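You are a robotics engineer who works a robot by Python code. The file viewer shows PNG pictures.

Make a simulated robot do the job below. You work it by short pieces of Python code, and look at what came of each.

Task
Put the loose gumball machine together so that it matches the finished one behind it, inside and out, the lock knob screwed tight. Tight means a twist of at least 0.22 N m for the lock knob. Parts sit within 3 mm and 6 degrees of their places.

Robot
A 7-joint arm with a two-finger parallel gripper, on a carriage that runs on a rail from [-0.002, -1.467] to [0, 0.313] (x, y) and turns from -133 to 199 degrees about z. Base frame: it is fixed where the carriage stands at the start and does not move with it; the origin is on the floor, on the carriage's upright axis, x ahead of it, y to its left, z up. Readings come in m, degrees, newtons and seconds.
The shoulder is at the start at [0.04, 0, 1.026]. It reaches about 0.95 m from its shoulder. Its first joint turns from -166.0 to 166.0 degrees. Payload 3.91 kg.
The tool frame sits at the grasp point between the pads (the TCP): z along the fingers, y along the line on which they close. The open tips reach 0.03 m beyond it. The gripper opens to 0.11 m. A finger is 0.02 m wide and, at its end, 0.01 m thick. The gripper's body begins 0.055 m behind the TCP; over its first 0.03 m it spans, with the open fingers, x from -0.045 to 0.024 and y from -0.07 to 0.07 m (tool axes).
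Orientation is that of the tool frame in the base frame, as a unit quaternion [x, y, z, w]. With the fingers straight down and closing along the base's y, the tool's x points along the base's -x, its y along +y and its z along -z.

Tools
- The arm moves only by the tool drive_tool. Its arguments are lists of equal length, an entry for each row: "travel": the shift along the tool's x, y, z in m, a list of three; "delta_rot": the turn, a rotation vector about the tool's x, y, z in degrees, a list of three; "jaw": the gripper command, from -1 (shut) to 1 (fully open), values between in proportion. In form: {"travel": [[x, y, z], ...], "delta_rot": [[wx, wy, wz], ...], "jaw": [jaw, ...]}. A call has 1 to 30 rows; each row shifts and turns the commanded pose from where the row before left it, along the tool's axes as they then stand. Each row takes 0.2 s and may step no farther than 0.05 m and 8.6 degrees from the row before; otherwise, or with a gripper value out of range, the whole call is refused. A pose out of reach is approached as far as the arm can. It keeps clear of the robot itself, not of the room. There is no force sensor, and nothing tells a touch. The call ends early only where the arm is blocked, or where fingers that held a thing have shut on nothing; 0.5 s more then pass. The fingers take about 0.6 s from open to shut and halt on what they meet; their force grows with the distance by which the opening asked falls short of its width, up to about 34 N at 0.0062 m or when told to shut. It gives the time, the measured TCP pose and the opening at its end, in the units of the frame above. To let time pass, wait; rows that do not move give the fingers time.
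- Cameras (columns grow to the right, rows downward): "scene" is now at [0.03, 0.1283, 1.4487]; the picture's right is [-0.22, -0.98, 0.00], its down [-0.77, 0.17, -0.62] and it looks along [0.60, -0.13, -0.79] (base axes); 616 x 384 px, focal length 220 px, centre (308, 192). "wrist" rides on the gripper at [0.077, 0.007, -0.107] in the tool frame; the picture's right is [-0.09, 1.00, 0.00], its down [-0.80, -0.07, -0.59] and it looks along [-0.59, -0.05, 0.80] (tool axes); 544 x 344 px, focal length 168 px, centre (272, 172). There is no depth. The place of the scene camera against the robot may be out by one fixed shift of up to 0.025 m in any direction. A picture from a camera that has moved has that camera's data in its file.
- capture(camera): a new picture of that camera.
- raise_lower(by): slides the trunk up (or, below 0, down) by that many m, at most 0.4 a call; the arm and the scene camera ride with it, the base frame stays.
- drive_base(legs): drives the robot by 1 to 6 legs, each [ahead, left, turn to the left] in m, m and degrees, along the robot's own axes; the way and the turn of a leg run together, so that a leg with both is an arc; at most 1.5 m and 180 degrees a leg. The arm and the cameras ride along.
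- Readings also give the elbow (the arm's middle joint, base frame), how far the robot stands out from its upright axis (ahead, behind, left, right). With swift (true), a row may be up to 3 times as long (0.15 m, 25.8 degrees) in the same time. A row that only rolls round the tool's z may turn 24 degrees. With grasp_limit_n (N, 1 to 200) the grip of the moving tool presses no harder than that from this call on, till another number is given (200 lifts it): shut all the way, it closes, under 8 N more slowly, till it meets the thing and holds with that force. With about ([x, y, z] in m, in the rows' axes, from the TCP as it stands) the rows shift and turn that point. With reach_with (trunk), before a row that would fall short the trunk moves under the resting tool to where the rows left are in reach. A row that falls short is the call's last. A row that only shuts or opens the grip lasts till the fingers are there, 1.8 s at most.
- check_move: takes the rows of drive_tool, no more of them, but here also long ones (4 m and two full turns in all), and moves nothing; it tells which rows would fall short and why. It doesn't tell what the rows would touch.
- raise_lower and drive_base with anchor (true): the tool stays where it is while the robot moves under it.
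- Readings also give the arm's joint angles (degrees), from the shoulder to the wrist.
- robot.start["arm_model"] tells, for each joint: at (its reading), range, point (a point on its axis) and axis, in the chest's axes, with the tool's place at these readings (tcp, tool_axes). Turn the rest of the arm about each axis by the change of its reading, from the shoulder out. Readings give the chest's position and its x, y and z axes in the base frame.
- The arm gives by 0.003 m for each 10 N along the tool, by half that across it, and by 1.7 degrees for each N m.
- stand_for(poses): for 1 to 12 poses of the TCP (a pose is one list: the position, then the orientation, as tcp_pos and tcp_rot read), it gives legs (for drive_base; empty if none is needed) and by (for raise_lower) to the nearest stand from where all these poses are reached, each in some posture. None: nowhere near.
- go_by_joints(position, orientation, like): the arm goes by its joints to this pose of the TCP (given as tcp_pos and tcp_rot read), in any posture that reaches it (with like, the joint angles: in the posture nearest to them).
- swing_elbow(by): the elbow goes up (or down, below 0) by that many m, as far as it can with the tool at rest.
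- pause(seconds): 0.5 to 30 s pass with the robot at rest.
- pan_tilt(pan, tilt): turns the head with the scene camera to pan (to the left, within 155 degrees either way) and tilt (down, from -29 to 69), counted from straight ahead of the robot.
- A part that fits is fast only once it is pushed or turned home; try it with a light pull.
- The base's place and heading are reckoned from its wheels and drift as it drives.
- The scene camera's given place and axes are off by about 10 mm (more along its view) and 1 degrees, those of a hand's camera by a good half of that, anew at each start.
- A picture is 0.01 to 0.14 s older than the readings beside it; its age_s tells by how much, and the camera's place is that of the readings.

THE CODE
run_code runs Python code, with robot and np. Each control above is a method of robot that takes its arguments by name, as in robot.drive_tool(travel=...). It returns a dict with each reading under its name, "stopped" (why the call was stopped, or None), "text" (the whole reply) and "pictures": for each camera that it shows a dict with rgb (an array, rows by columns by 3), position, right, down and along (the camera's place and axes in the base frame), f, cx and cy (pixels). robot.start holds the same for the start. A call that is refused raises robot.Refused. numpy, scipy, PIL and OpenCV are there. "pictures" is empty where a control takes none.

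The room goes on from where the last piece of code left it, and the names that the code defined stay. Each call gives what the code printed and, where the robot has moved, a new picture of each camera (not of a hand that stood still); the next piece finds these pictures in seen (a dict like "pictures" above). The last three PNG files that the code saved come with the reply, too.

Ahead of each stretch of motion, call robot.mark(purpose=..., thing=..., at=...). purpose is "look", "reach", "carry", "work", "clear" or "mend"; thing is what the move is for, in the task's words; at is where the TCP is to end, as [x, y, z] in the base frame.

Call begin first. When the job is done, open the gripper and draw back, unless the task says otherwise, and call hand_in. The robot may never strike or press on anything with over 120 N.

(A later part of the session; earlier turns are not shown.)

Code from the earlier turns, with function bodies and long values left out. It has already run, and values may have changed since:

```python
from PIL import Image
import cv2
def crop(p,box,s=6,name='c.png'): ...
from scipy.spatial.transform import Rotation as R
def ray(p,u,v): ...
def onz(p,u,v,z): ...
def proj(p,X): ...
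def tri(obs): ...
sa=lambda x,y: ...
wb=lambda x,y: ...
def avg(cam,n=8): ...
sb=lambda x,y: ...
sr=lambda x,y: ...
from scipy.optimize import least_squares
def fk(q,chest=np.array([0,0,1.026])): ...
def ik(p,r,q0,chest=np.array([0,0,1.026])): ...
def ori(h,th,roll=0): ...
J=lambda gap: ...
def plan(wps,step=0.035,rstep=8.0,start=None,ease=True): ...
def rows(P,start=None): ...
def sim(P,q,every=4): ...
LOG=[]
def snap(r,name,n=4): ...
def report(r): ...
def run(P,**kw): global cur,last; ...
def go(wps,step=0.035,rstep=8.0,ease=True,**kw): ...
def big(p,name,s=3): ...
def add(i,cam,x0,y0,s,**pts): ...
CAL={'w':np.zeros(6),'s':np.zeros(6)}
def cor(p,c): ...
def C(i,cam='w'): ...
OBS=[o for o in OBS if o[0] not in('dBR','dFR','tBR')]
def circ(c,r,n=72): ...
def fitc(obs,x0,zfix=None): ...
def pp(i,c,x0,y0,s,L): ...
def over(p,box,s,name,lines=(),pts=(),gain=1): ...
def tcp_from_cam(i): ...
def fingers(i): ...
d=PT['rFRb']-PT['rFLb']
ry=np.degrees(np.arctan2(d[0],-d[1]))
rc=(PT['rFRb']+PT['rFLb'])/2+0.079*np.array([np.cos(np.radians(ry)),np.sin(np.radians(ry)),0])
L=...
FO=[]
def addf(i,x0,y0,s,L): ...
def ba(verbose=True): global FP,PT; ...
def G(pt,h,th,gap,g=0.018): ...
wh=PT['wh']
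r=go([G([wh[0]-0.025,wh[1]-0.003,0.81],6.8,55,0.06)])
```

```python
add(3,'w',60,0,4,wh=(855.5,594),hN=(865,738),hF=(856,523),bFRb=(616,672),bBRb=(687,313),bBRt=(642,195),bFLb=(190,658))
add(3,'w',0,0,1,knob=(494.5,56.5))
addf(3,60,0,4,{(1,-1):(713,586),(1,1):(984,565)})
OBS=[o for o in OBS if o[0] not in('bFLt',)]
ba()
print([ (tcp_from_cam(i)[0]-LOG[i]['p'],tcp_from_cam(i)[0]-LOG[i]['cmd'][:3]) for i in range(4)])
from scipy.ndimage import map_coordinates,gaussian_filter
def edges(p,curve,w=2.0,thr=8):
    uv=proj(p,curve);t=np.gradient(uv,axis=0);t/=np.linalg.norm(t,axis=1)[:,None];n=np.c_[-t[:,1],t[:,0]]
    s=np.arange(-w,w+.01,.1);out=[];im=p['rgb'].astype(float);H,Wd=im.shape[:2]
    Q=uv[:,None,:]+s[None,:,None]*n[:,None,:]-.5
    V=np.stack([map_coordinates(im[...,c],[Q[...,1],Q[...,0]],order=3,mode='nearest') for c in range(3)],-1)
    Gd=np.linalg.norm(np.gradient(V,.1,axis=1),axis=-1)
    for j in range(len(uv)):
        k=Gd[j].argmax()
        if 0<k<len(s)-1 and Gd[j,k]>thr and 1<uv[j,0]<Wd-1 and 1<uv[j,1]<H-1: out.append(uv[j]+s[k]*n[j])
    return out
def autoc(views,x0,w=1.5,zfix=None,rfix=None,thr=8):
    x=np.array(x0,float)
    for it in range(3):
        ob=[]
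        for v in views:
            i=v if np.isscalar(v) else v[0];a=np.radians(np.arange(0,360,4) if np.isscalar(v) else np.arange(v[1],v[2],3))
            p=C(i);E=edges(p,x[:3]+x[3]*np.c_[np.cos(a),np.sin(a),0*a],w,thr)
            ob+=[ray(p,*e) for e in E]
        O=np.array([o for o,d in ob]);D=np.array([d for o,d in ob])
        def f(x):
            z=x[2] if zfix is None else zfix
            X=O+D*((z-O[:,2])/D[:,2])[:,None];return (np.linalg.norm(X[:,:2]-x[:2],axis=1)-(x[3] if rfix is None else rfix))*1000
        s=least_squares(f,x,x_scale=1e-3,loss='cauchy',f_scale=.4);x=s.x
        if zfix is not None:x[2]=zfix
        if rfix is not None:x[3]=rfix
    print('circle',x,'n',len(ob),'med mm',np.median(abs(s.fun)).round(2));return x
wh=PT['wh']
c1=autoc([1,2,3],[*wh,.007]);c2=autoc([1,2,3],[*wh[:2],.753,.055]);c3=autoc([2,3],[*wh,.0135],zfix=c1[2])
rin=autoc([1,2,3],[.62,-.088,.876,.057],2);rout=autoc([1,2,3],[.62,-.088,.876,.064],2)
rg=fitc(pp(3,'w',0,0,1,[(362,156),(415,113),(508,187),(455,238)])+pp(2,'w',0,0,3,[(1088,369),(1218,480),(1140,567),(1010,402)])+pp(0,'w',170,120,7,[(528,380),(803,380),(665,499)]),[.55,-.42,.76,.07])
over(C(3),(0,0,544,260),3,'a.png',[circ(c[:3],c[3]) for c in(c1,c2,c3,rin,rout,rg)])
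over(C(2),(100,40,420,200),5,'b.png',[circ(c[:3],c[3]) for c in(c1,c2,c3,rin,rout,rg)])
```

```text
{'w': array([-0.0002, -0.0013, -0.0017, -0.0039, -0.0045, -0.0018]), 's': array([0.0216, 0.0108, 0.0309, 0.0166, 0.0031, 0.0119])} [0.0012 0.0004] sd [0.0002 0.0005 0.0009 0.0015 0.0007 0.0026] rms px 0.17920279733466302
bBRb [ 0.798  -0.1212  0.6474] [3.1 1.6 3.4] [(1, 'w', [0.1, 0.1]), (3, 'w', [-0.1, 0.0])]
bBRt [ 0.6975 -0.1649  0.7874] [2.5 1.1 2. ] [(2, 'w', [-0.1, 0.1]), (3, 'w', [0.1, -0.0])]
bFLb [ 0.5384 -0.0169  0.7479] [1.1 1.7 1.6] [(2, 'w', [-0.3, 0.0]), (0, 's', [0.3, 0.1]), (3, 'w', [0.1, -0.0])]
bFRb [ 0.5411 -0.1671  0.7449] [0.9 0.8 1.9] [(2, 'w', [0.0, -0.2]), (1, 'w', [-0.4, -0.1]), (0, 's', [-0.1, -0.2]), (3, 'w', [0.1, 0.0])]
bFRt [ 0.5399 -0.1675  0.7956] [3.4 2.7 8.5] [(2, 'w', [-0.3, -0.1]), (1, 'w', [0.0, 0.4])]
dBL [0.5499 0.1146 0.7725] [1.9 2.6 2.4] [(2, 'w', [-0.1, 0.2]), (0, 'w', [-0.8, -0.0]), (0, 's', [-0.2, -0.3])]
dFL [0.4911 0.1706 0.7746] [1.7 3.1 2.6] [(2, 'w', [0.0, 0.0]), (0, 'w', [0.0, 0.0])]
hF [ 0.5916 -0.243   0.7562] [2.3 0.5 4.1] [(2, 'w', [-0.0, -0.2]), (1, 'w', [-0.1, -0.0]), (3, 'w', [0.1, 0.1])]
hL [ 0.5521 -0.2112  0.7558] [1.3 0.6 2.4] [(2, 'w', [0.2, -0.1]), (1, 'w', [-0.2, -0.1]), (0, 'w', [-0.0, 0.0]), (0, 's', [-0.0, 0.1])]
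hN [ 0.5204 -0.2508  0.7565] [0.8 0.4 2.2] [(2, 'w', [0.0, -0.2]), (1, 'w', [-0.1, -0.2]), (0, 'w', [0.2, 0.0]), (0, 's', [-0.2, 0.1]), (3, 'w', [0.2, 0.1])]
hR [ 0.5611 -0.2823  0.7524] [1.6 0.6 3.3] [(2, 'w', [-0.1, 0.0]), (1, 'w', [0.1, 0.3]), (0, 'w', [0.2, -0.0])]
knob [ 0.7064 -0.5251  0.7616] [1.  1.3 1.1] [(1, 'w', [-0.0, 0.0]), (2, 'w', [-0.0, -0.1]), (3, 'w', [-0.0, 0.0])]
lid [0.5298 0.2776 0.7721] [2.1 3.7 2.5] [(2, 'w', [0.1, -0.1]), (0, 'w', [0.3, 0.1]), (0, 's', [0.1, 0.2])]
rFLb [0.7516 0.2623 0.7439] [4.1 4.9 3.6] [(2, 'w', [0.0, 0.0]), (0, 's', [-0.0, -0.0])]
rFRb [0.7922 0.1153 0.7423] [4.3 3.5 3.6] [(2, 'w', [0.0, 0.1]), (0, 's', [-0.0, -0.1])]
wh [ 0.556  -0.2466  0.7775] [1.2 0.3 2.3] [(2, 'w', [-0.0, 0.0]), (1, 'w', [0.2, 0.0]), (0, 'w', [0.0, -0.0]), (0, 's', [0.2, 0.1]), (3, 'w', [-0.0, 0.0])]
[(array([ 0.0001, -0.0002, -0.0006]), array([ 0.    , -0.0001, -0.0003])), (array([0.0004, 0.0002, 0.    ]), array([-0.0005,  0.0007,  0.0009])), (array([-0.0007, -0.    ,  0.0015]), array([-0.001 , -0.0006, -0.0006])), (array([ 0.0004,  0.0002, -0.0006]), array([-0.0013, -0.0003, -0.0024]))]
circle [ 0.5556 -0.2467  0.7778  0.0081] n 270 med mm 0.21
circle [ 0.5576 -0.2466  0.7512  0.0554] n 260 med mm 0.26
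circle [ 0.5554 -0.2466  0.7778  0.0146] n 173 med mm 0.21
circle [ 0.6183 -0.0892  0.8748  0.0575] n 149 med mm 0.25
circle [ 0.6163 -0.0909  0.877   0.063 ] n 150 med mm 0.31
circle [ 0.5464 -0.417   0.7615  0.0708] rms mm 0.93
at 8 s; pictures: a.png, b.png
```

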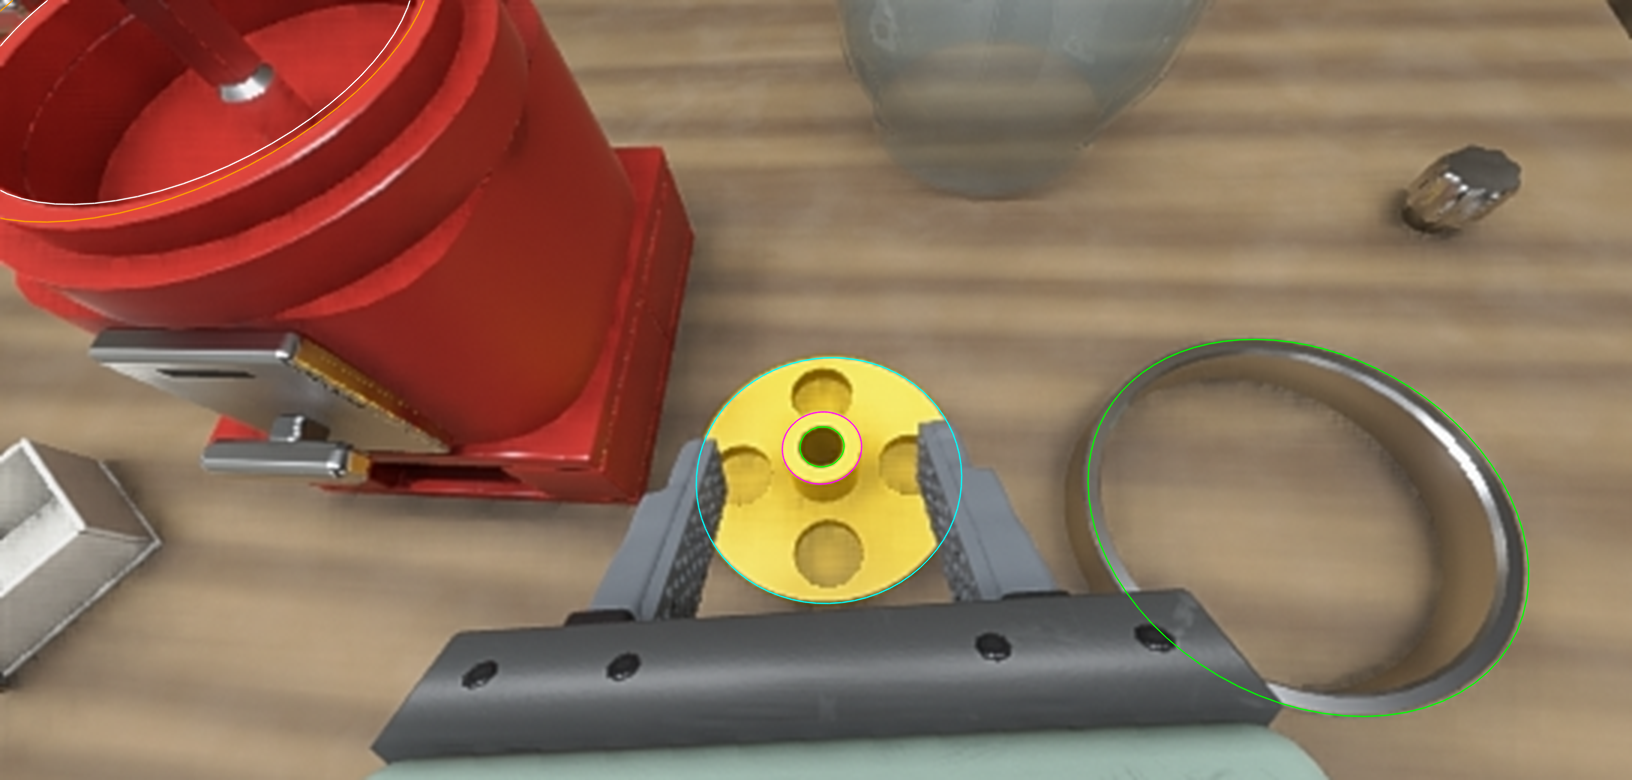

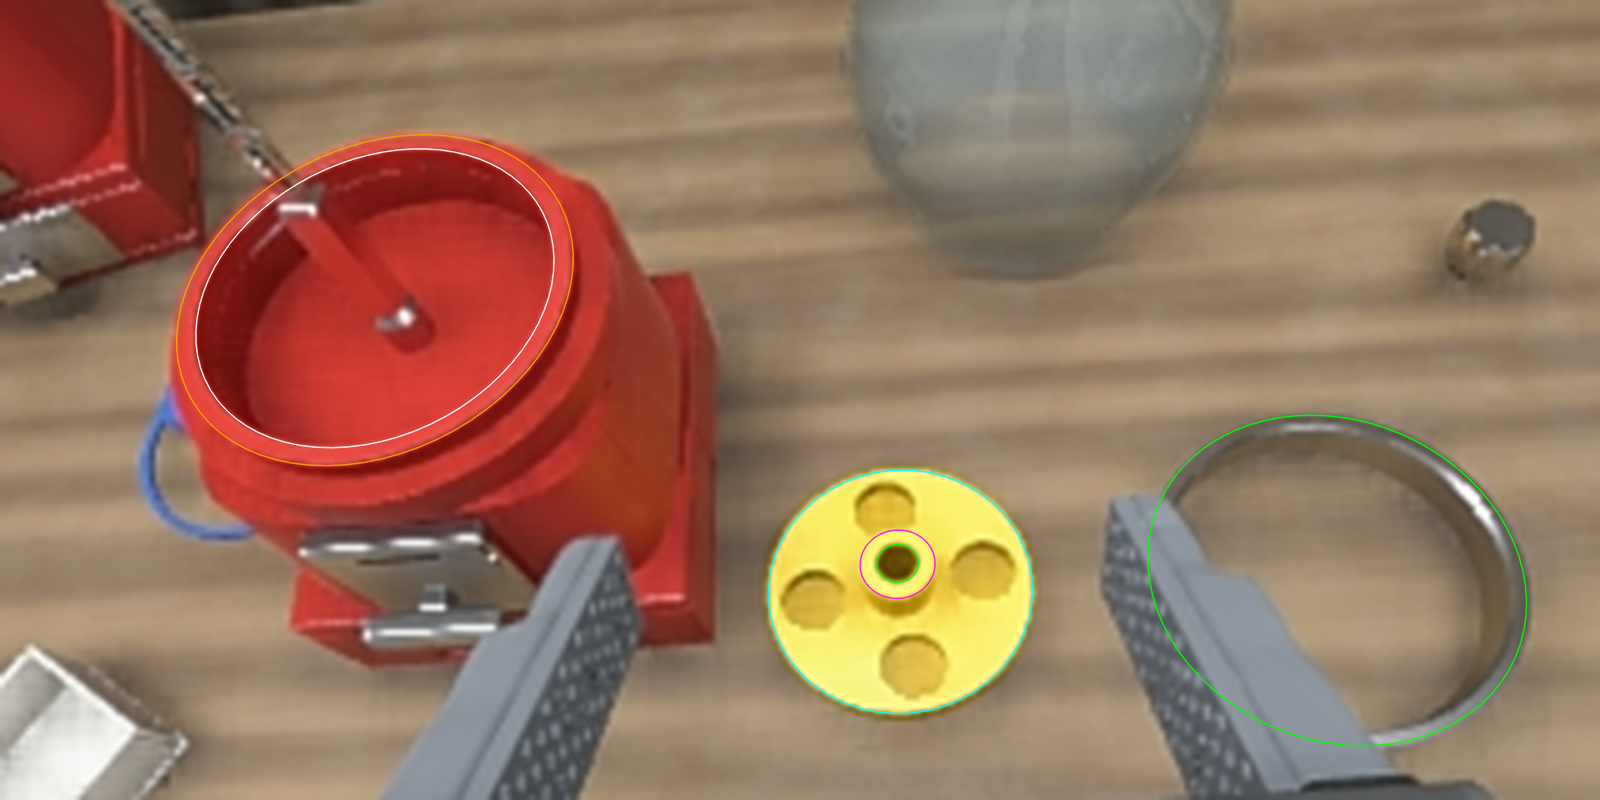

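```python
def edge2d(p,a,b,w=4,n=25):
    a=np.array(a,float);b=np.array(b,float);t=(b-a)/np.linalg.norm(b-a);nn=np.array([-t[1],t[0]]);s=np.arange(-w,w,.1);im=p['rgb'].astype(float);out=[]
    for k in np.linspace(0,1,n):
        Q=a+(b-a)*k+s[:,None]*nn-.5
        V=np.stack([map_coordinates(im[...,c],[Q[:,1],Q[:,0]],order=3,mode='nearest') for c in range(3)],-1)
        out.append(s[np.linalg.norm(np.gradient(V,axis=0),axis=1).argmax()])
    return np.round(out,1)
print(edge2d(LOG[0]['w'],(192,142),(542,114)))
print(edge2d(LOG[1]['w'],(209,1),(291,199)))
print(edge2d(LOG[2]['w'],(140,43),(414,13)))
print(edge2d(LOG[3]['s'],(172,259),(365,218)))
big(LOG[0]['w'],'a.png')
# top-down rectifications
def rect(p,z,x0=.38,x1=1.0,y0=-.65,y1=.5,res=.001):
    xs=np.arange(x1,x0,-res);ys=np.arange(y1,y0,-res);X,Y=np.meshgrid(xs,ys,indexing='ij')
    uv=proj(p,np.stack([X,Y,X*0+z],-1))-.5
    return cv2.remap(p['rgb'],uv[...,0].astype(np.float32),uv[...,1].astype(np.float32),cv2.INTER_CUBIC)
Image.fromarray(np.vstack([rect(C(i),.74) for i in(2,3)])).save('b.png')
```

```text
[-0.1  0.  -0.5 -0.5 -0.5 -0.3 -0.5 -0.7 -0.7 -0.6 -0.4 -0.3 -0.5 -0.9
 -0.7 -0.6 -0.5 -0.4 -1.  -0.9 -0.8 -0.6 -0.5 -1.1 -1. ]
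[ 0.2  0.1  0.   0.2  0.   0.  -0.3 -0.2 -0.6 -0.5 -0.6 -0.6  0.4 -0.8
 -0.7 -0.9 -0.5 -0.8 -0.7 -0.8 -0.8 -1.  -0.9 -0.6 -1.1]
[ 0.9  1.1  0.7  0.7  0.9  0.5  0.5  0.7  0.4  0.3  0.5  0.5  0.   0.3
  0.4  0.1  0.  -0.3 -0.2 -0.3 -0.1 -0.4 -0.6 -0.3 -0.2]
[1.1 0.9 1.3 1.2 1.  1.2 1.3 1.  1.2 1.2 1.2 1.  1.2 1.2 1.  0.9 1.2 1.1
 1.  0.9 1.1 0.9 1.1 1.2 1. ]
at 8 s; pictures: a.png, b.png
```

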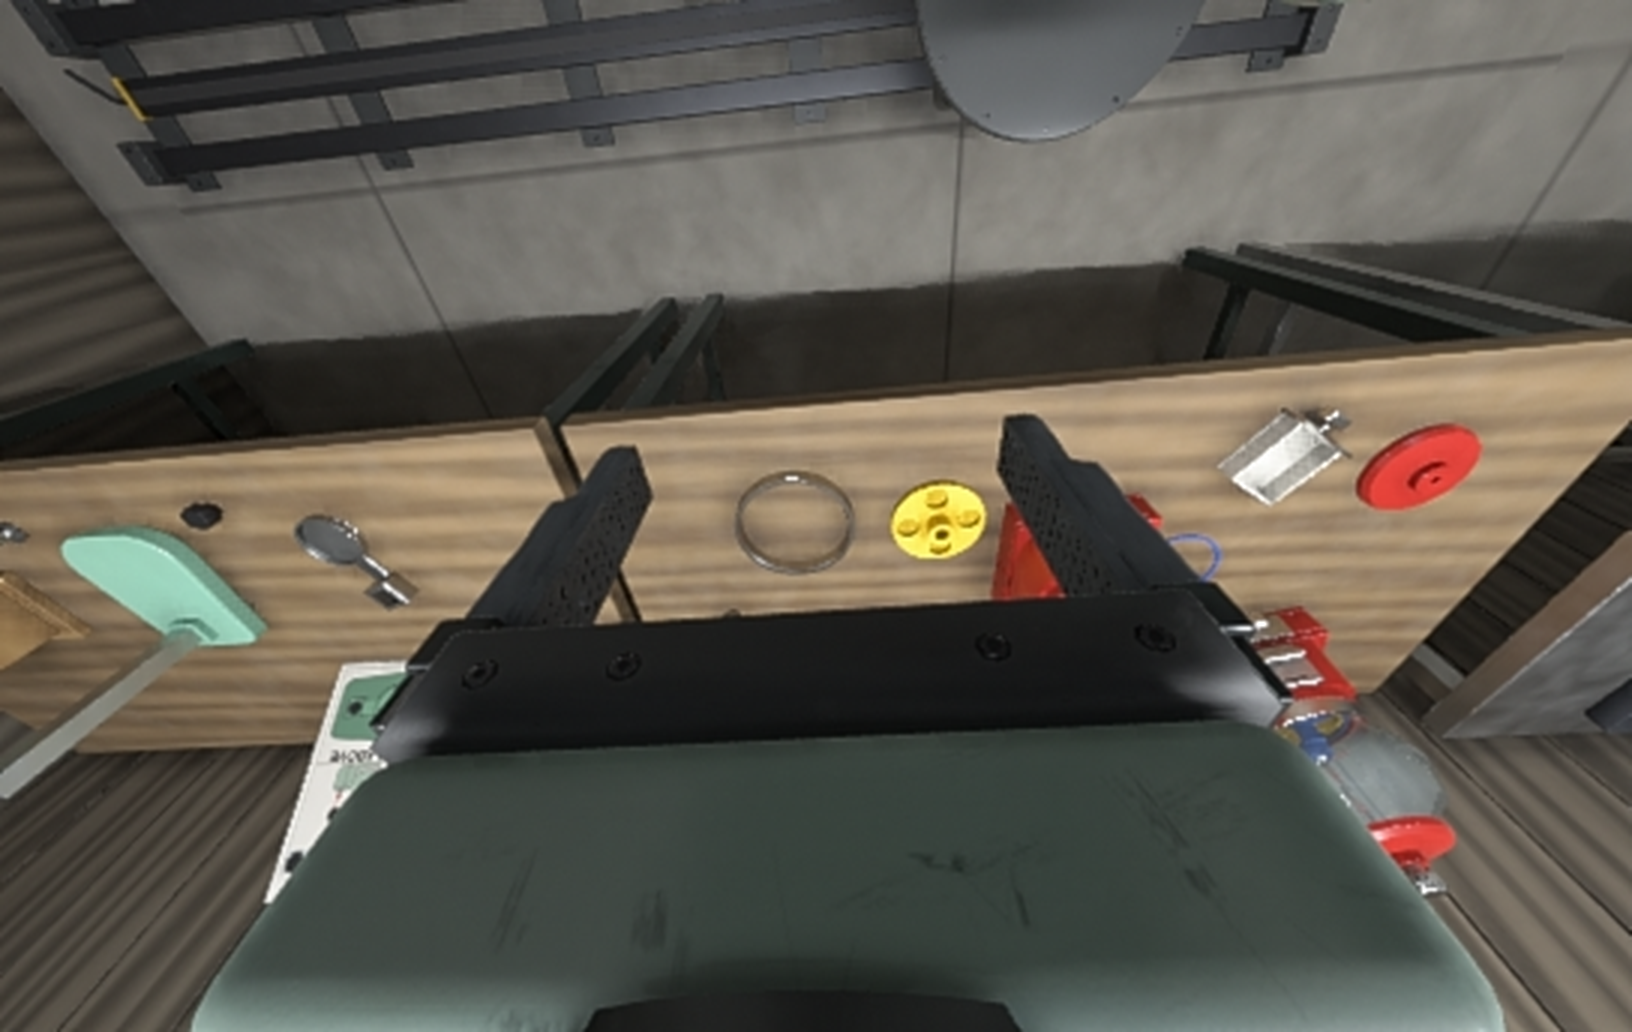

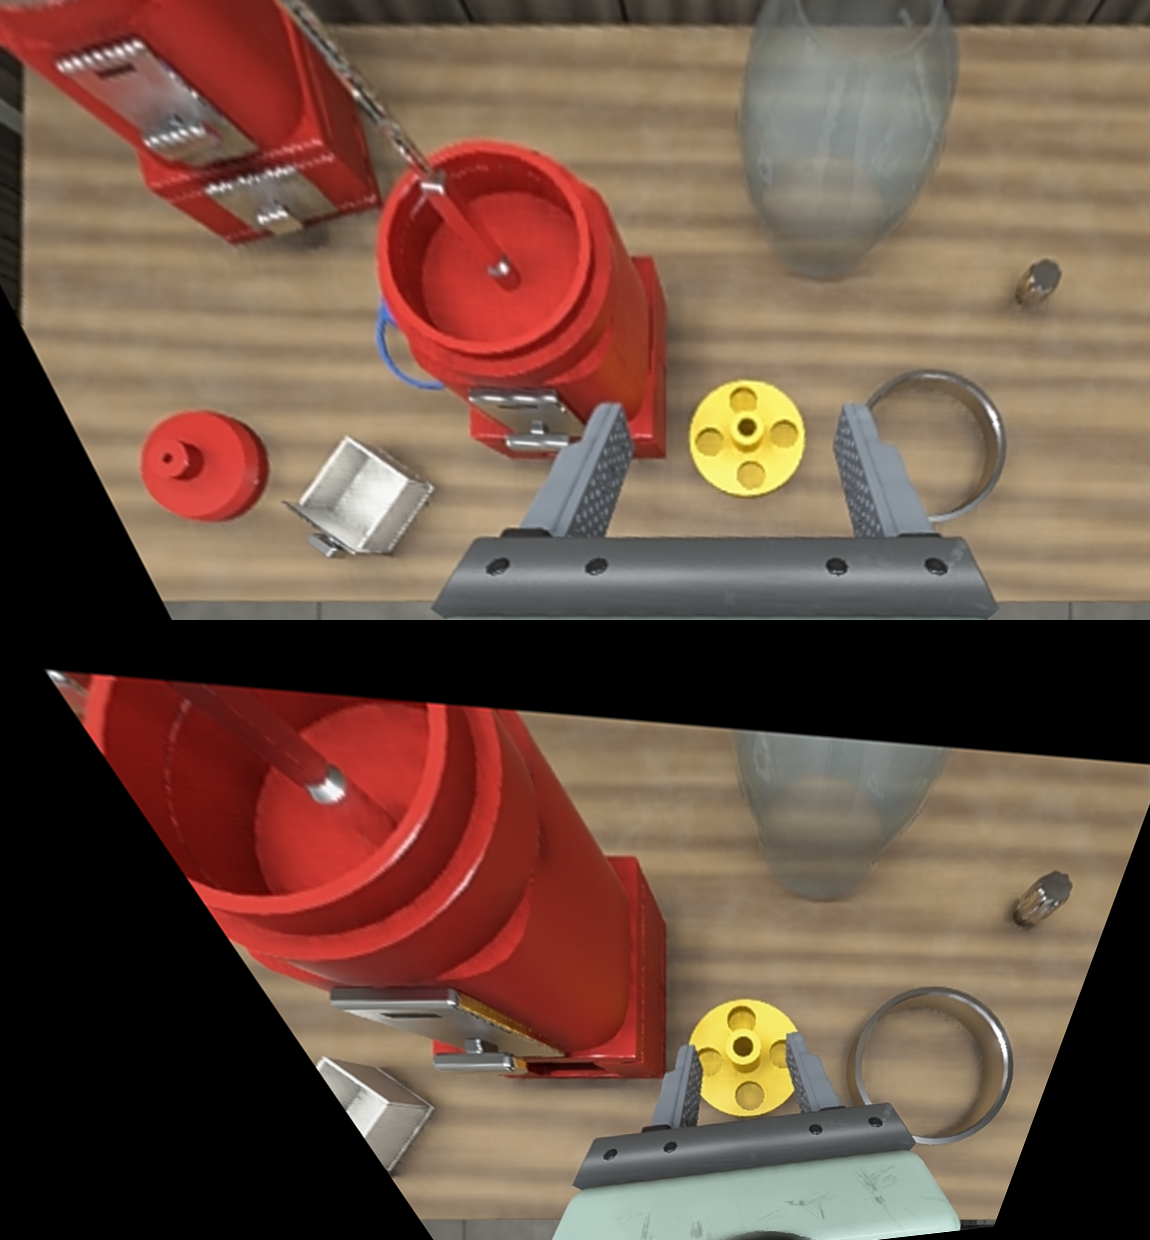

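```python
OBS=[(('bBRt',)+o[1:]) if (o[0]=='bBRb' and o[1]==1) else o for o in OBS]
DP={}
TAB={'bFLb','bFRb','rFLb','rFRb','tFR','tFL','tBR2'}
add(0,'w',0,0,3,tFR=(561,426));add(1,'w',0,0,1)
def C(i,cam='w'): return cor(LOG[i][cam],CAL[cam]+(DP.get(i%len(LOG),0) if cam=='w' else 0))
def ba(verbose=True,fs=1e-5,sp=0.0005,sr_=0.0015):
    global PT,FP,ZT
    names=sorted({o[0] for o in OBS if sum(x[0]==o[0] for x in OBS)>1})
    X0=[tri([(C(i,c),u,v) for k,i,c,u,v in OBS if k==n])[0] for n in names]
    ob=[o for o in OBS if o[0] in names];vs=sorted({o[1] for o in ob if o[2]=='w'});N=16+6*len(vs)
    TC={i:tcp_from_cam(i) for i,*_ in FO}
    def f(x):
        cal={'w':x[:6],'s':x[6:12]};X=x[N:].reshape(-1,3);dp=x[16:N].reshape(-1,6)
        def cc(i,c,e=1):
            q=cor(LOG[i][c],cal[c]+(dp[vs.index(i)] if c=='w' and e else 0))
            if c=='w': q['f']=q['f']*(1+x[15])
            return q
        cams={k:cc(*k) for k in {(o[1],o[2]) for o in ob}}
        res=[(proj(cams[i,c],X[names.index(k)])-[u,v])/0.3 for k,i,c,u,v in ob]
        res+=[(proj(cc(i,'w',0),TC[i][0]+TC[i][1].apply([sx*.01,sy*(LOG[i]['gap']/2+x[12]),.03+x[13]]))-[u,v])/0.4 for i,sx,sy,u,v in FO]
        return np.r_[np.ravel(res),x[:3]/0.004,x[3:6]/0.01,x[6:9]/0.015,x[9:12]/0.017,x[12:14]/0.001,x[15]/fs,np.ravel(dp[:,:3]/sp),np.ravel(dp[:,3:]/sr_),[(X[j,2]-x[14])/0.001 for j,n in enumerate(names) if n in TAB]]
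    s=least_squares(f,np.r_[CAL['w'],CAL['s'],0,0,.74,0,np.zeros(N-16),np.ravel(X0)],loss='soft_l1',x_scale=1e-3)
    CAL['w']=s.x[:6];CAL['s']=s.x[6:12];FP=s.x[12:14];ZT=s.x[14];PT=dict(zip(names,s.x[N:].reshape(-1,3)))
    DP.update(zip(vs,s.x[16:N].reshape(-1,6)))
    sd=np.sqrt(np.diag(np.linalg.inv(s.jac.T@s.jac)))
    print(CAL,FP,'ZT',ZT,sd[14],'f',s.x[15],sd[15],'sd',sd[:6],'cost',s.cost)
    if verbose:
        print(DP)
        for j,n in enumerate(names): print(n,PT[n],(sd[N+3*j:N+3+3*j]*1000).round(1),[(o[1],o[2],(s.fun[2*m:2*m+2]*.3).round(1).tolist()) for m,o in enumerate(ob) if o[0]==n])
ba(False,fs=0.03);print(PT['wh'],PT['knob'])
ba()
```

```text
{'w': array([-0.0003, -0.0011, -0.0028, -0.0038, -0.0041, -0.0019]), 's': array([0.0113, 0.0145, 0.0321, 0.0213, 0.015 , 0.0129])} [0.0014 0.0003] ZT 0.7461612642144421 0.002530283696686785 f 0.001585180272166133 0.008541399352465444 sd [0.0003 0.0008 0.0023 0.0027 0.0017 0.003 ] cost 20.39015484598825
[ 0.5555 -0.2468  0.7783] [ 0.7055 -0.5245  0.7629]
{'w': array([-0.0002, -0.0012, -0.0025, -0.004 , -0.0042, -0.0019]), 's': array([0.0115, 0.0145, 0.0313, 0.0213, 0.0145, 0.0129])} [0.0014 0.0003] ZT 0.7461557716642572 0.002518340544742608 f 2.233588616567952e-09 9.999993933645918e-06 sd [0.0003 0.0007 0.0015 0.0025 0.0016 0.003 ] cost 20.407791496536376
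{0: array([ 0.    ,  0.    ,  0.0001, -0.0001,  0.0001,  0.0002]), 1: array([-0.0002,  0.0001, -0.    , -0.    , -0.0006, -0.0002]), 2: array([-0.    , -0.0001, -0.0002,  0.0001, -0.0003, -0.0002]), 3: array([ 0.    , -0.    ,  0.0002,  0.0001,  0.0006, -0.    ])}
bBRt [ 0.6963 -0.1655  0.7885] [2.  1.  2.2] [(2, 'w', [0.2, 0.3]), (1, 'w', [0.0, -0.2]), (3, 'w', [0.0, -0.1])]
bFLb [ 0.5386 -0.0156  0.747 ] [1.5 1.9 2.4] [(2, 'w', [-0.3, 0.0]), (0, 's', [0.1, 0.4]), (3, 'w', [0.2, -0.1])]
bFRb [ 0.5407 -0.1673  0.7458] [1.2 0.9 2.5] [(2, 'w', [0.1, -0.1]), (1, 'w', [-0.3, 0.0]), (0, 's', [-0.0, -0.2]), (3, 'w', [-0.0, 0.0])]
bFRt [ 0.5391 -0.1677  0.7974] [3.6 2.8 8.9] [(2, 'w', [-0.2, -0.1]), (1, 'w', [0.0, 0.3])]
dBL [0.5497 0.115  0.7731] [2.2 3.  2.9] [(2, 'w', [-0.1, 0.2]), (0, 'w', [-0.8, -0.0]), (0, 's', [-0.2, -0.3])]
dFL [0.4908 0.1708 0.7754] [2.  3.6 3.1] [(2, 'w', [-0.0, -0.0]), (0, 'w', [-0.0, -0.0])]
hF [ 0.5916 -0.2431  0.7563] [2.5 0.7 4.4] [(2, 'w', [0.0, -0.1]), (1, 'w', [-0.0, 0.0]), (3, 'w', [-0.0, 0.1])]
hL [ 0.5516 -0.2112  0.757 ] [1.6 0.8 3.1] [(2, 'w', [0.2, -0.1]), (1, 'w', [-0.2, -0.2]), (0, 'w', [-0.0, 0.0]), (0, 's', [-0.0, 0.1])]
hN [ 0.5201 -0.2509  0.7573] [1.2 0.5 3. ] [(2, 'w', [0.1, -0.2]), (1, 'w', [-0.1, -0.2]), (0, 'w', [0.1, 0.0]), (0, 's', [-0.2, 0.0]), (3, 'w', [0.1, 0.1])]
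hR [ 0.5607 -0.2822  0.7535] [1.9 0.7 3.9] [(2, 'w', [-0.1, 0.1]), (1, 'w', [0.1, 0.2]), (0, 'w', [0.2, 0.0])]
knob [ 0.7058 -0.5249  0.7627] [1.9 1.8 2.3] [(1, 'w', [-0.0, 0.0]), (2, 'w', [0.0, 0.0]), (3, 'w', [-0.0, -0.0])]
lid [0.5293 0.2772 0.7732] [2.4 3.8 2.8] [(2, 'w', [0.0, -0.1]), (0, 'w', [0.2, 0.1]), (0, 's', [0.1, 0.2])]
rFLb [0.7497 0.26   0.7462] [3.6 3.6 2.7] [(2, 'w', [0.0, 0.0]), (0, 's', [-0.0, -0.0])]
rFRb [0.7891 0.1129 0.7458] [3.6 2.6 2.7] [(2, 'w', [-0.1, 0.0]), (0, 's', [0.1, -0.2])]
wh [ 0.5556 -0.2468  0.7784] [1.6 0.6 3.1] [(2, 'w', [0.1, 0.1]), (1, 'w', [0.2, 0.1]), (0, 'w', [-0.1, -0.0]), (0, 's', [0.1, 0.1]), (3, 'w', [-0.1, -0.0])]
at 8 s; pictures: none, as the robot has not moved
```

```python
tg=G([0.5565,-0.2465,0.7725],6.8,55,0.045,g=0.019)
robot.mark(purpose='reach',thing='yellow wheel of the gumball machine',at=tg[:3].tolist())
P=plan([tg],step=0.015)
cl=tg.copy();cl[5]=-1
r=run(np.vstack([P,tg,cl]),grasp_limit_n=30);snap(r,'wheel grip')
crop(LOG[-1]['w'],(170,70,390,220),7,'a.png')
```

```text
t 9.4 stopped None pos [0.5403, -0.2496, 0.7835] err mm [-0.7 -1.3  0.1] rot err [0.18 0.14 0.28] gap 0.0291 q [18.5, 52.8, -23.6, 117.9, 127.9, 60.4, 25.4] chest [0.0003, -0.0005, 1.0256]
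snap 4 wheel grip
at 9 s; pictures: scene, wrist, a.png
```

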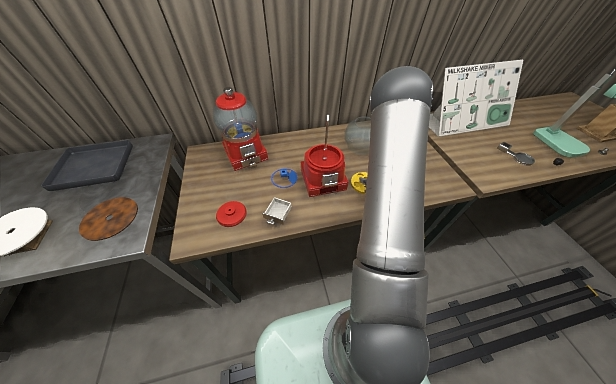

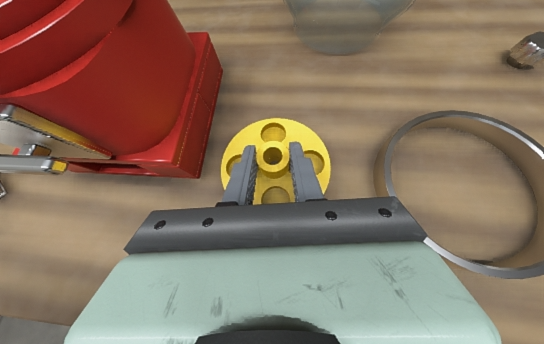

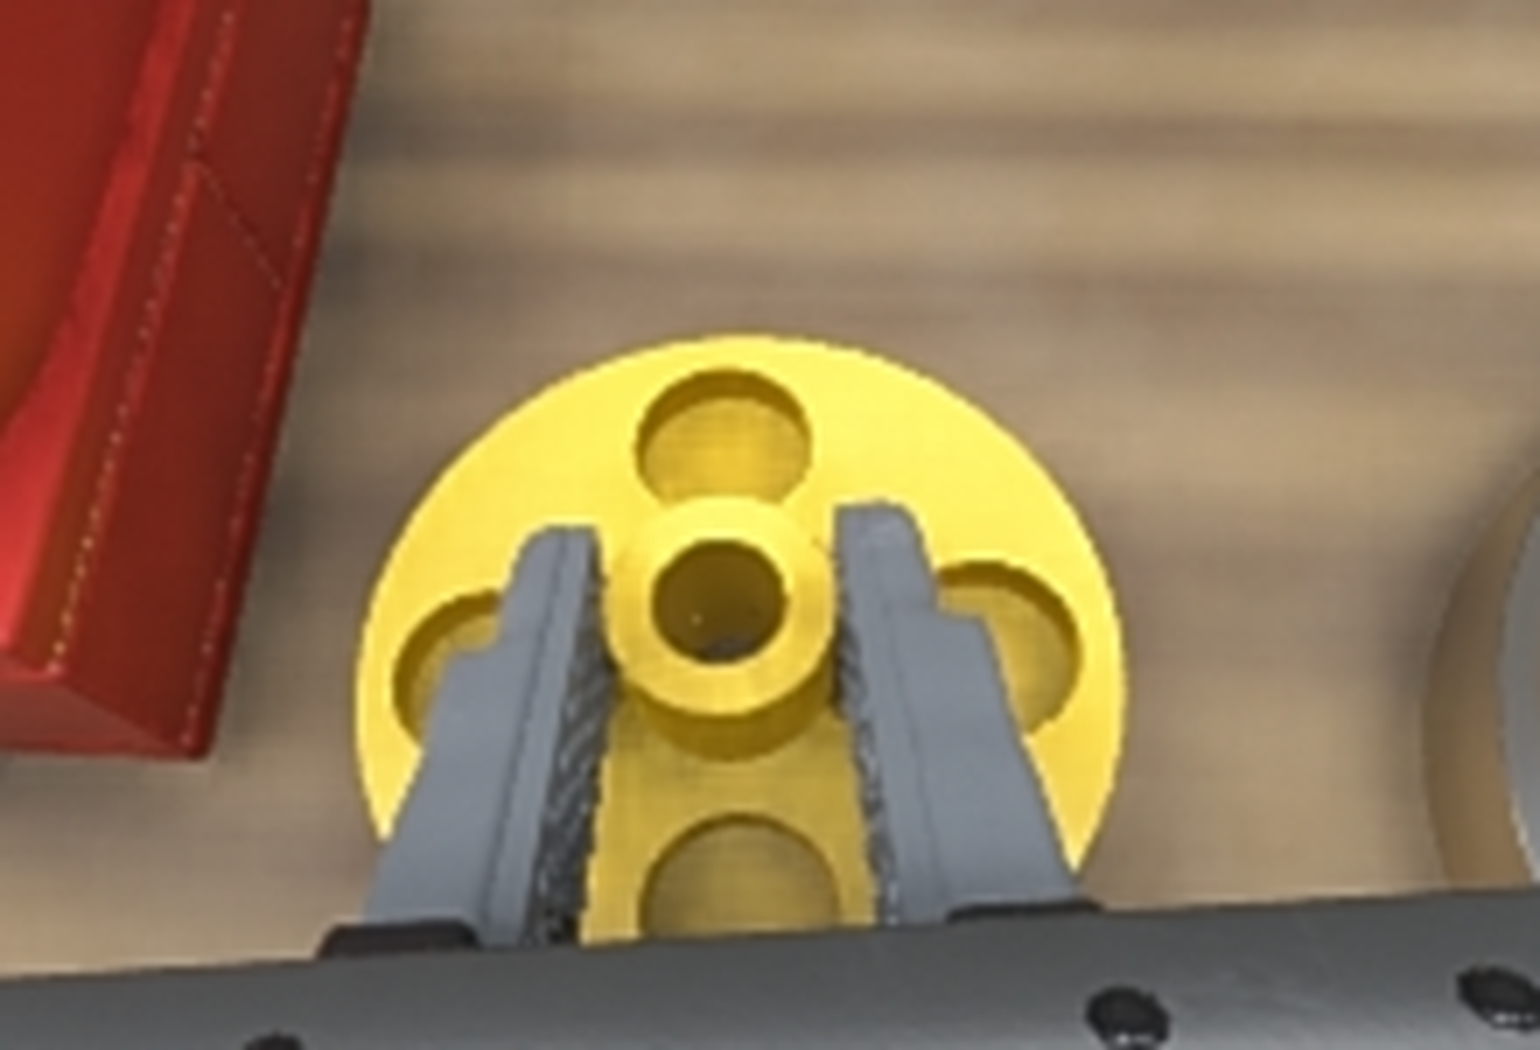

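```python
add(4,'w',170,70,7,bFRb=(209,759));add(4,'w',0,0,1,bBRt=(208.3,31.8))
addf(4,170,70,7,{(1,-1):(593,526),(1,1):(837,508)})
def onaxis(p,u,v,xy):
    o,d=ray(p,u,v);t=((np.array(xy)-o[:2])@d[:2])/(d[:2]@d[:2]);return o+t*d
print('rod top',onaxis(C(0,'s'),260+613/9,105+88/9,[.618,-.089]),'square top',onaxis(C(2),110+352/7,50+208/7,[.618,-.089]))
Gw=lambda pt,h=0:np.r_[G(pt,h,55,0,0.019)[:5],-1]
robot.mark(purpose='carry',thing='yellow wheel of the gumball machine',at=Gw([.618,-.089,.885])[:3].tolist())
r=go([Gw([.5565,-.2465,.83],6.8),Gw([.565,-.225,.98],3),Gw([.585,-.175,1.09],0)]);snap(r,'wheel up')
crop(LOG[-1]['w'],(80,30,380,220),5,'a.png');crop(LOG[-1]['s'],(270,50,450,210),6,'b.png')
```

```text
rod top [ 0.6175 -0.0904  1.0404] square top [ 0.6184 -0.0896  0.9088]
t 12.1 stopped None pos [0.5681, -0.1737, 1.1002] err mm [-1.3  1.3 -0.7] rot err [-0.05  0.23  0.1 ] gap 0.0291 q [2.7, 8.1, -25.1, 118.3, 86.2, 24.4, 80.2] chest [0.0004, -0.0005, 1.0259]
snap 5 wheel up
at 12 s; pictures: scene, wrist, a.png, b.png
```

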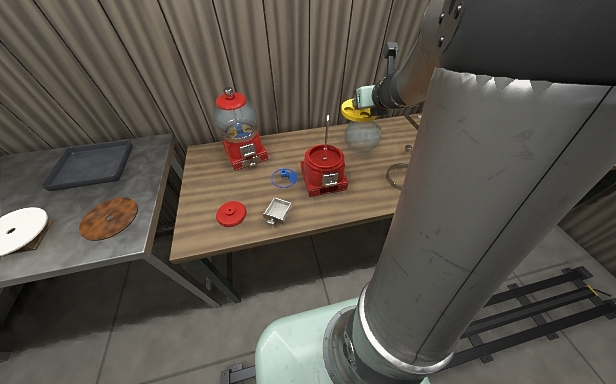

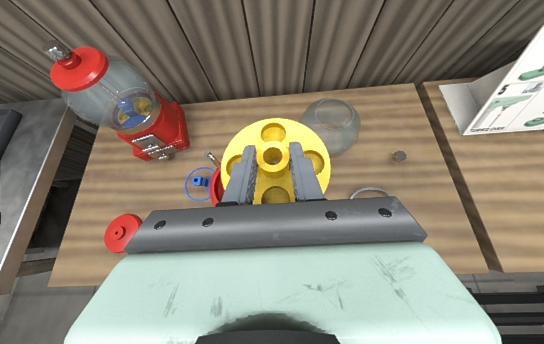

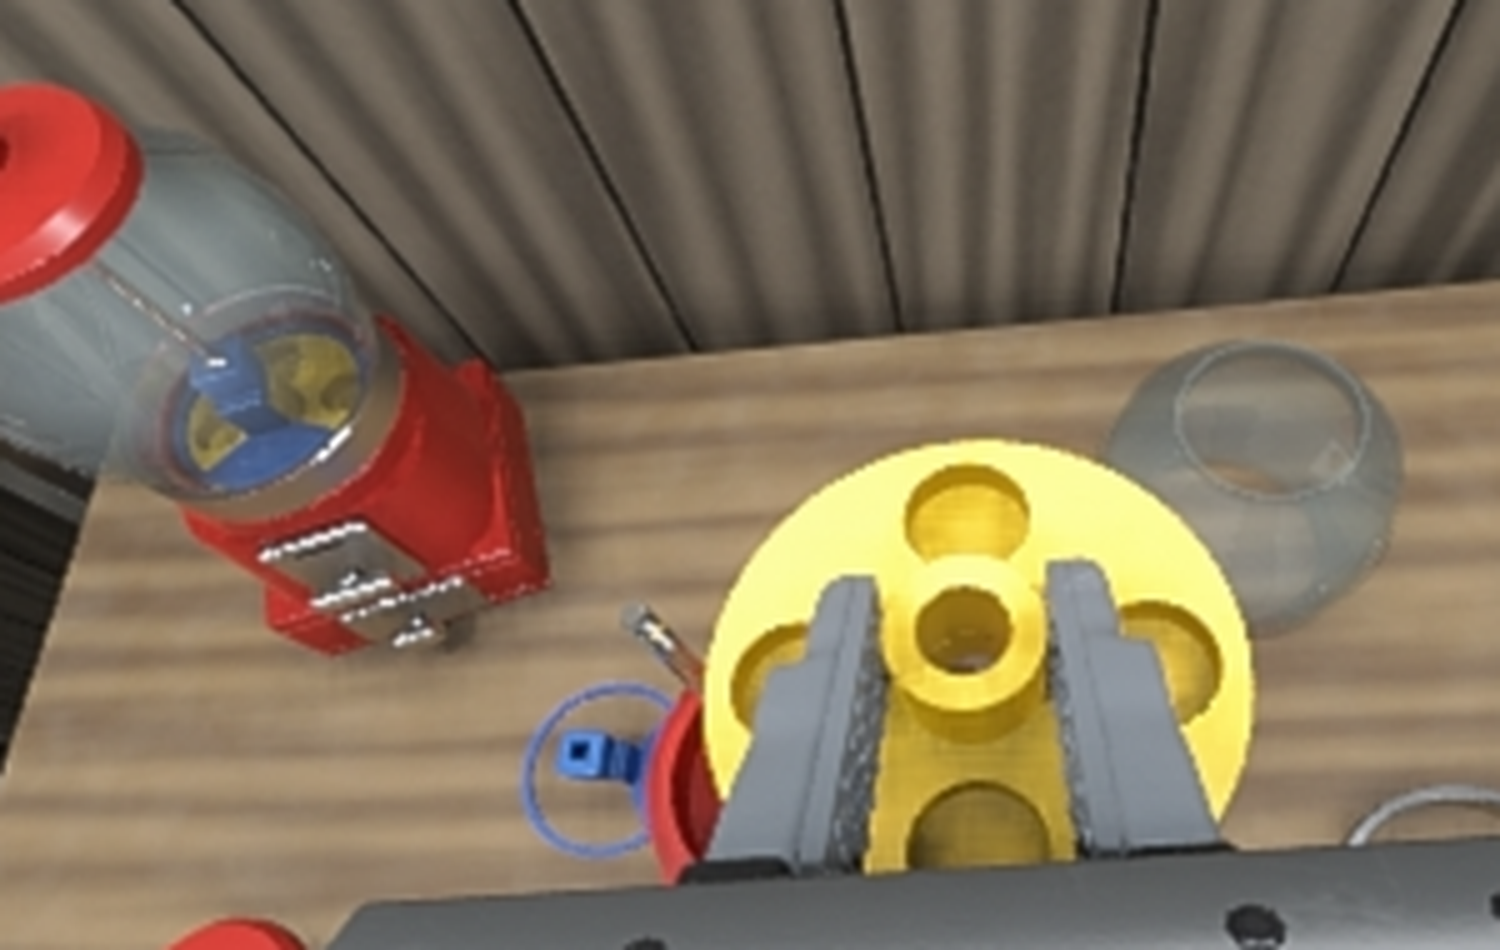

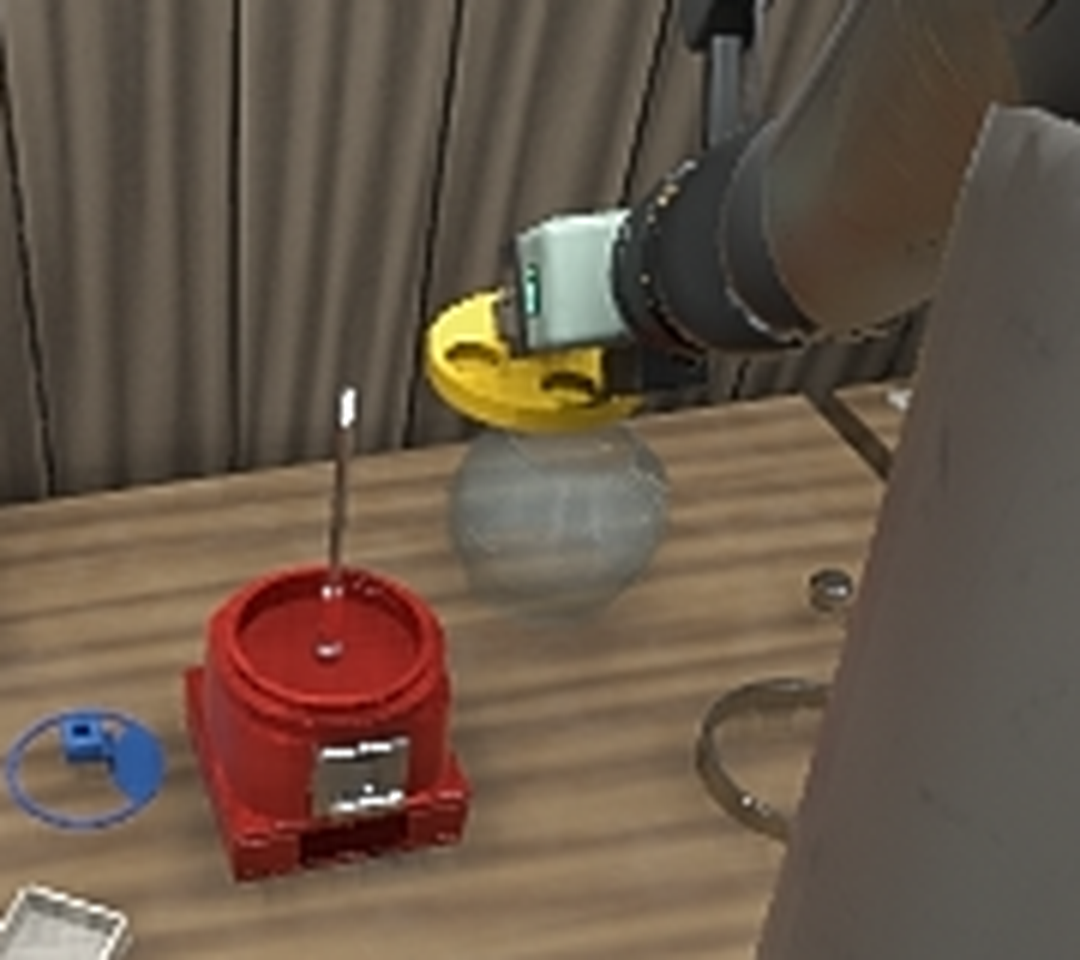

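```python
add(5,'w',80,30,5,rod=(635,617),rFLb=(330,658),rFRb=(550,585),cov=(580,751))
add(0,'s',260,105,9,rod=(613,92),cov=(211,600))
add(5,'w',0,0,1,knob=(400.5,155.5),lid=(117.3,233.5))
TAB=set()
ba()
crop(LOG[5]['w'],(190,138,230,178),24,'a.png')
crop(LOG[5]['w'],(30,30,210,300),5,'b.png')
crop(LOG[5]['w'],(290,70,530,290),6,'c.png')
```

```text
Traceback (most recent call last):
  File "code15", line 6, in <module>
    ba()
    ~~^^
  File "code12", line 26, in ba
    sd=np.sqrt(np.diag(np.linalg.inv(s.jac.T@s.jac)))
                       ~~~~~~~~~~~~~^^^^^^^^^^^^^^^
numpy.linalg.LinAlgError: Singular matrix
at 12 s; pictures: none, as the robot has not moved
```

```python
TAB={'bFRb'}
ba()
crop(LOG[5]['w'],(190,138,230,178),24,'a.png')
crop(LOG[5]['w'],(30,30,210,300),5,'b.png')
crop(LOG[5]['w'],(290,70,530,290),6,'c.png')
```

```text
{'w': array([-0.0003, -0.0012, -0.0026, -0.0037, -0.004 , -0.0032]), 's': array([0.013 , 0.0108, 0.028 , 0.016 , 0.012 , 0.0094])} [0.0014 0.0002] ZT 0.7441645280288305 0.0023372622104421 f 3.3275073465206966e-09 9.999989839874866e-06 sd [0.0003 0.0007 0.0011 0.0022 0.0014 0.0027] cost 26.825648633203077
{0: array([-0.    ,  0.    ,  0.0001, -0.0003, -0.0003, -0.0001]), 1: array([-0.0001,  0.0002,  0.0002, -0.0003, -0.001 ,  0.0001]), 2: array([-0.    , -0.0001,  0.0001, -0.0003,  0.0002, -0.0003]), 3: array([ 0.0001,  0.0001,  0.0001,  0.0002,  0.001 , -0.    ]), 4: array([-0.0008,  0.0001, -0.    , -0.0002, -0.0008, -0.0003]), 5: array([ 0.0002, -0.0002, -0.0004,  0.0011,  0.0005,  0.0001])}
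bBRt [ 0.6957 -0.1657  0.789 ] [1.7 0.9 1.6] [(2, 'w', [0.2, 0.2]), (1, 'w', [0.1, -0.1]), (3, 'w', [0.0, -0.1]), (4, 'w', [-0.1, 0.1])]
bFLb [ 0.5381 -0.0162  0.7474] [1.3 1.9 2.1] [(2, 'w', [-0.3, 0.0]), (0, 's', [0.4, 0.2]), (3, 'w', [0.1, -0.1])]
bFRb [ 0.5411 -0.1669  0.7442] [1.  0.9 2.1] [(2, 'w', [0.1, -0.1]), (1, 'w', [-0.3, 0.0]), (0, 's', [-0.2, -0.1]), (3, 'w', [0.1, 0.0]), (4, 'w', [-0.1, -0.0])]
bFRt [ 0.5388 -0.1679  0.7977] [3.5 2.8 8.8] [(2, 'w', [-0.3, -0.1]), (1, 'w', [0.0, 0.4])]
cov [0.6635 0.064  0.781 ] [2.1 1.6 2.8] [(5, 'w', [-0.0, -0.0]), (0, 's', [0.0, 0.0])]
dBL [0.5497 0.116  0.7716] [1.7 2.1 2.2] [(2, 'w', [-0.1, 0.1]), (0, 'w', [-0.8, -0.1]), (0, 's', [-0.2, -0.3])]
dFL [0.4904 0.1713 0.7743] [1.8 3.3 2.9] [(2, 'w', [-0.0, -0.0]), (0, 'w', [-0.0, -0.0])]
hF [ 0.5911 -0.2432  0.7569] [2.4 0.6 4.2] [(2, 'w', [0.0, -0.2]), (1, 'w', [0.0, 0.1]), (3, 'w', [-0.1, 0.1])]
hL [ 0.5516 -0.2112  0.7566] [1.5 0.7 2.8] [(2, 'w', [0.2, -0.1]), (1, 'w', [-0.2, -0.2]), (0, 'w', [-0.0, 0.1]), (0, 's', [-0.0, 0.1])]
hN [ 0.52   -0.251   0.7572] [1.1 0.5 2.7] [(2, 'w', [0.1, -0.2]), (1, 'w', [-0.0, -0.2]), (0, 'w', [0.1, 0.0]), (0, 's', [-0.2, 0.1]), (3, 'w', [0.1, 0.1])]
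hR [ 0.5606 -0.2823  0.7534] [1.9 0.7 3.8] [(2, 'w', [-0.1, 0.1]), (1, 'w', [0.2, 0.3]), (0, 'w', [0.2, 0.0])]
knob [ 0.7043 -0.5231  0.7645] [1.8 1.6 2. ] [(1, 'w', [-0.2, -0.1]), (2, 'w', [-0.0, 0.1]), (3, 'w', [-0.0, -0.0]), (5, 'w', [0.3, -0.4])]
lid [0.5287 0.2779 0.7718] [2.  2.9 2.4] [(2, 'w', [0.1, -0.0]), (0, 'w', [0.1, 0.0]), (0, 's', [0.5, 0.2]), (5, 'w', [-0.4, -0.1])]
rFLb [0.7504 0.2625 0.7439] [3.  3.3 3. ] [(2, 'w', [0.0, 0.1]), (0, 's', [0.1, -0.1]), (5, 'w', [-0.1, -0.1])]
rFRb [0.7925 0.1168 0.7417] [3.1 2.7 3.1] [(2, 'w', [-0.1, 0.0]), (0, 's', [-0.3, -0.2]), (5, 'w', [0.3, 0.1])]
rod [ 0.6176 -0.0893  1.0406] [1.7 1.5 3.1] [(5, 'w', [0.0, 0.0]), (0, 's', [-0.1, -0.1])]
wh [ 0.5556 -0.2468  0.7782] [1.6 0.5 2.9] [(2, 'w', [0.0, 0.1]), (1, 'w', [0.3, 0.1]), (0, 'w', [-0.1, 0.0]), (0, 's', [0.2, 0.1]), (3, 'w', [-0.2, 0.0])]
at 12 s; pictures: a.png, b.png, c.png
```

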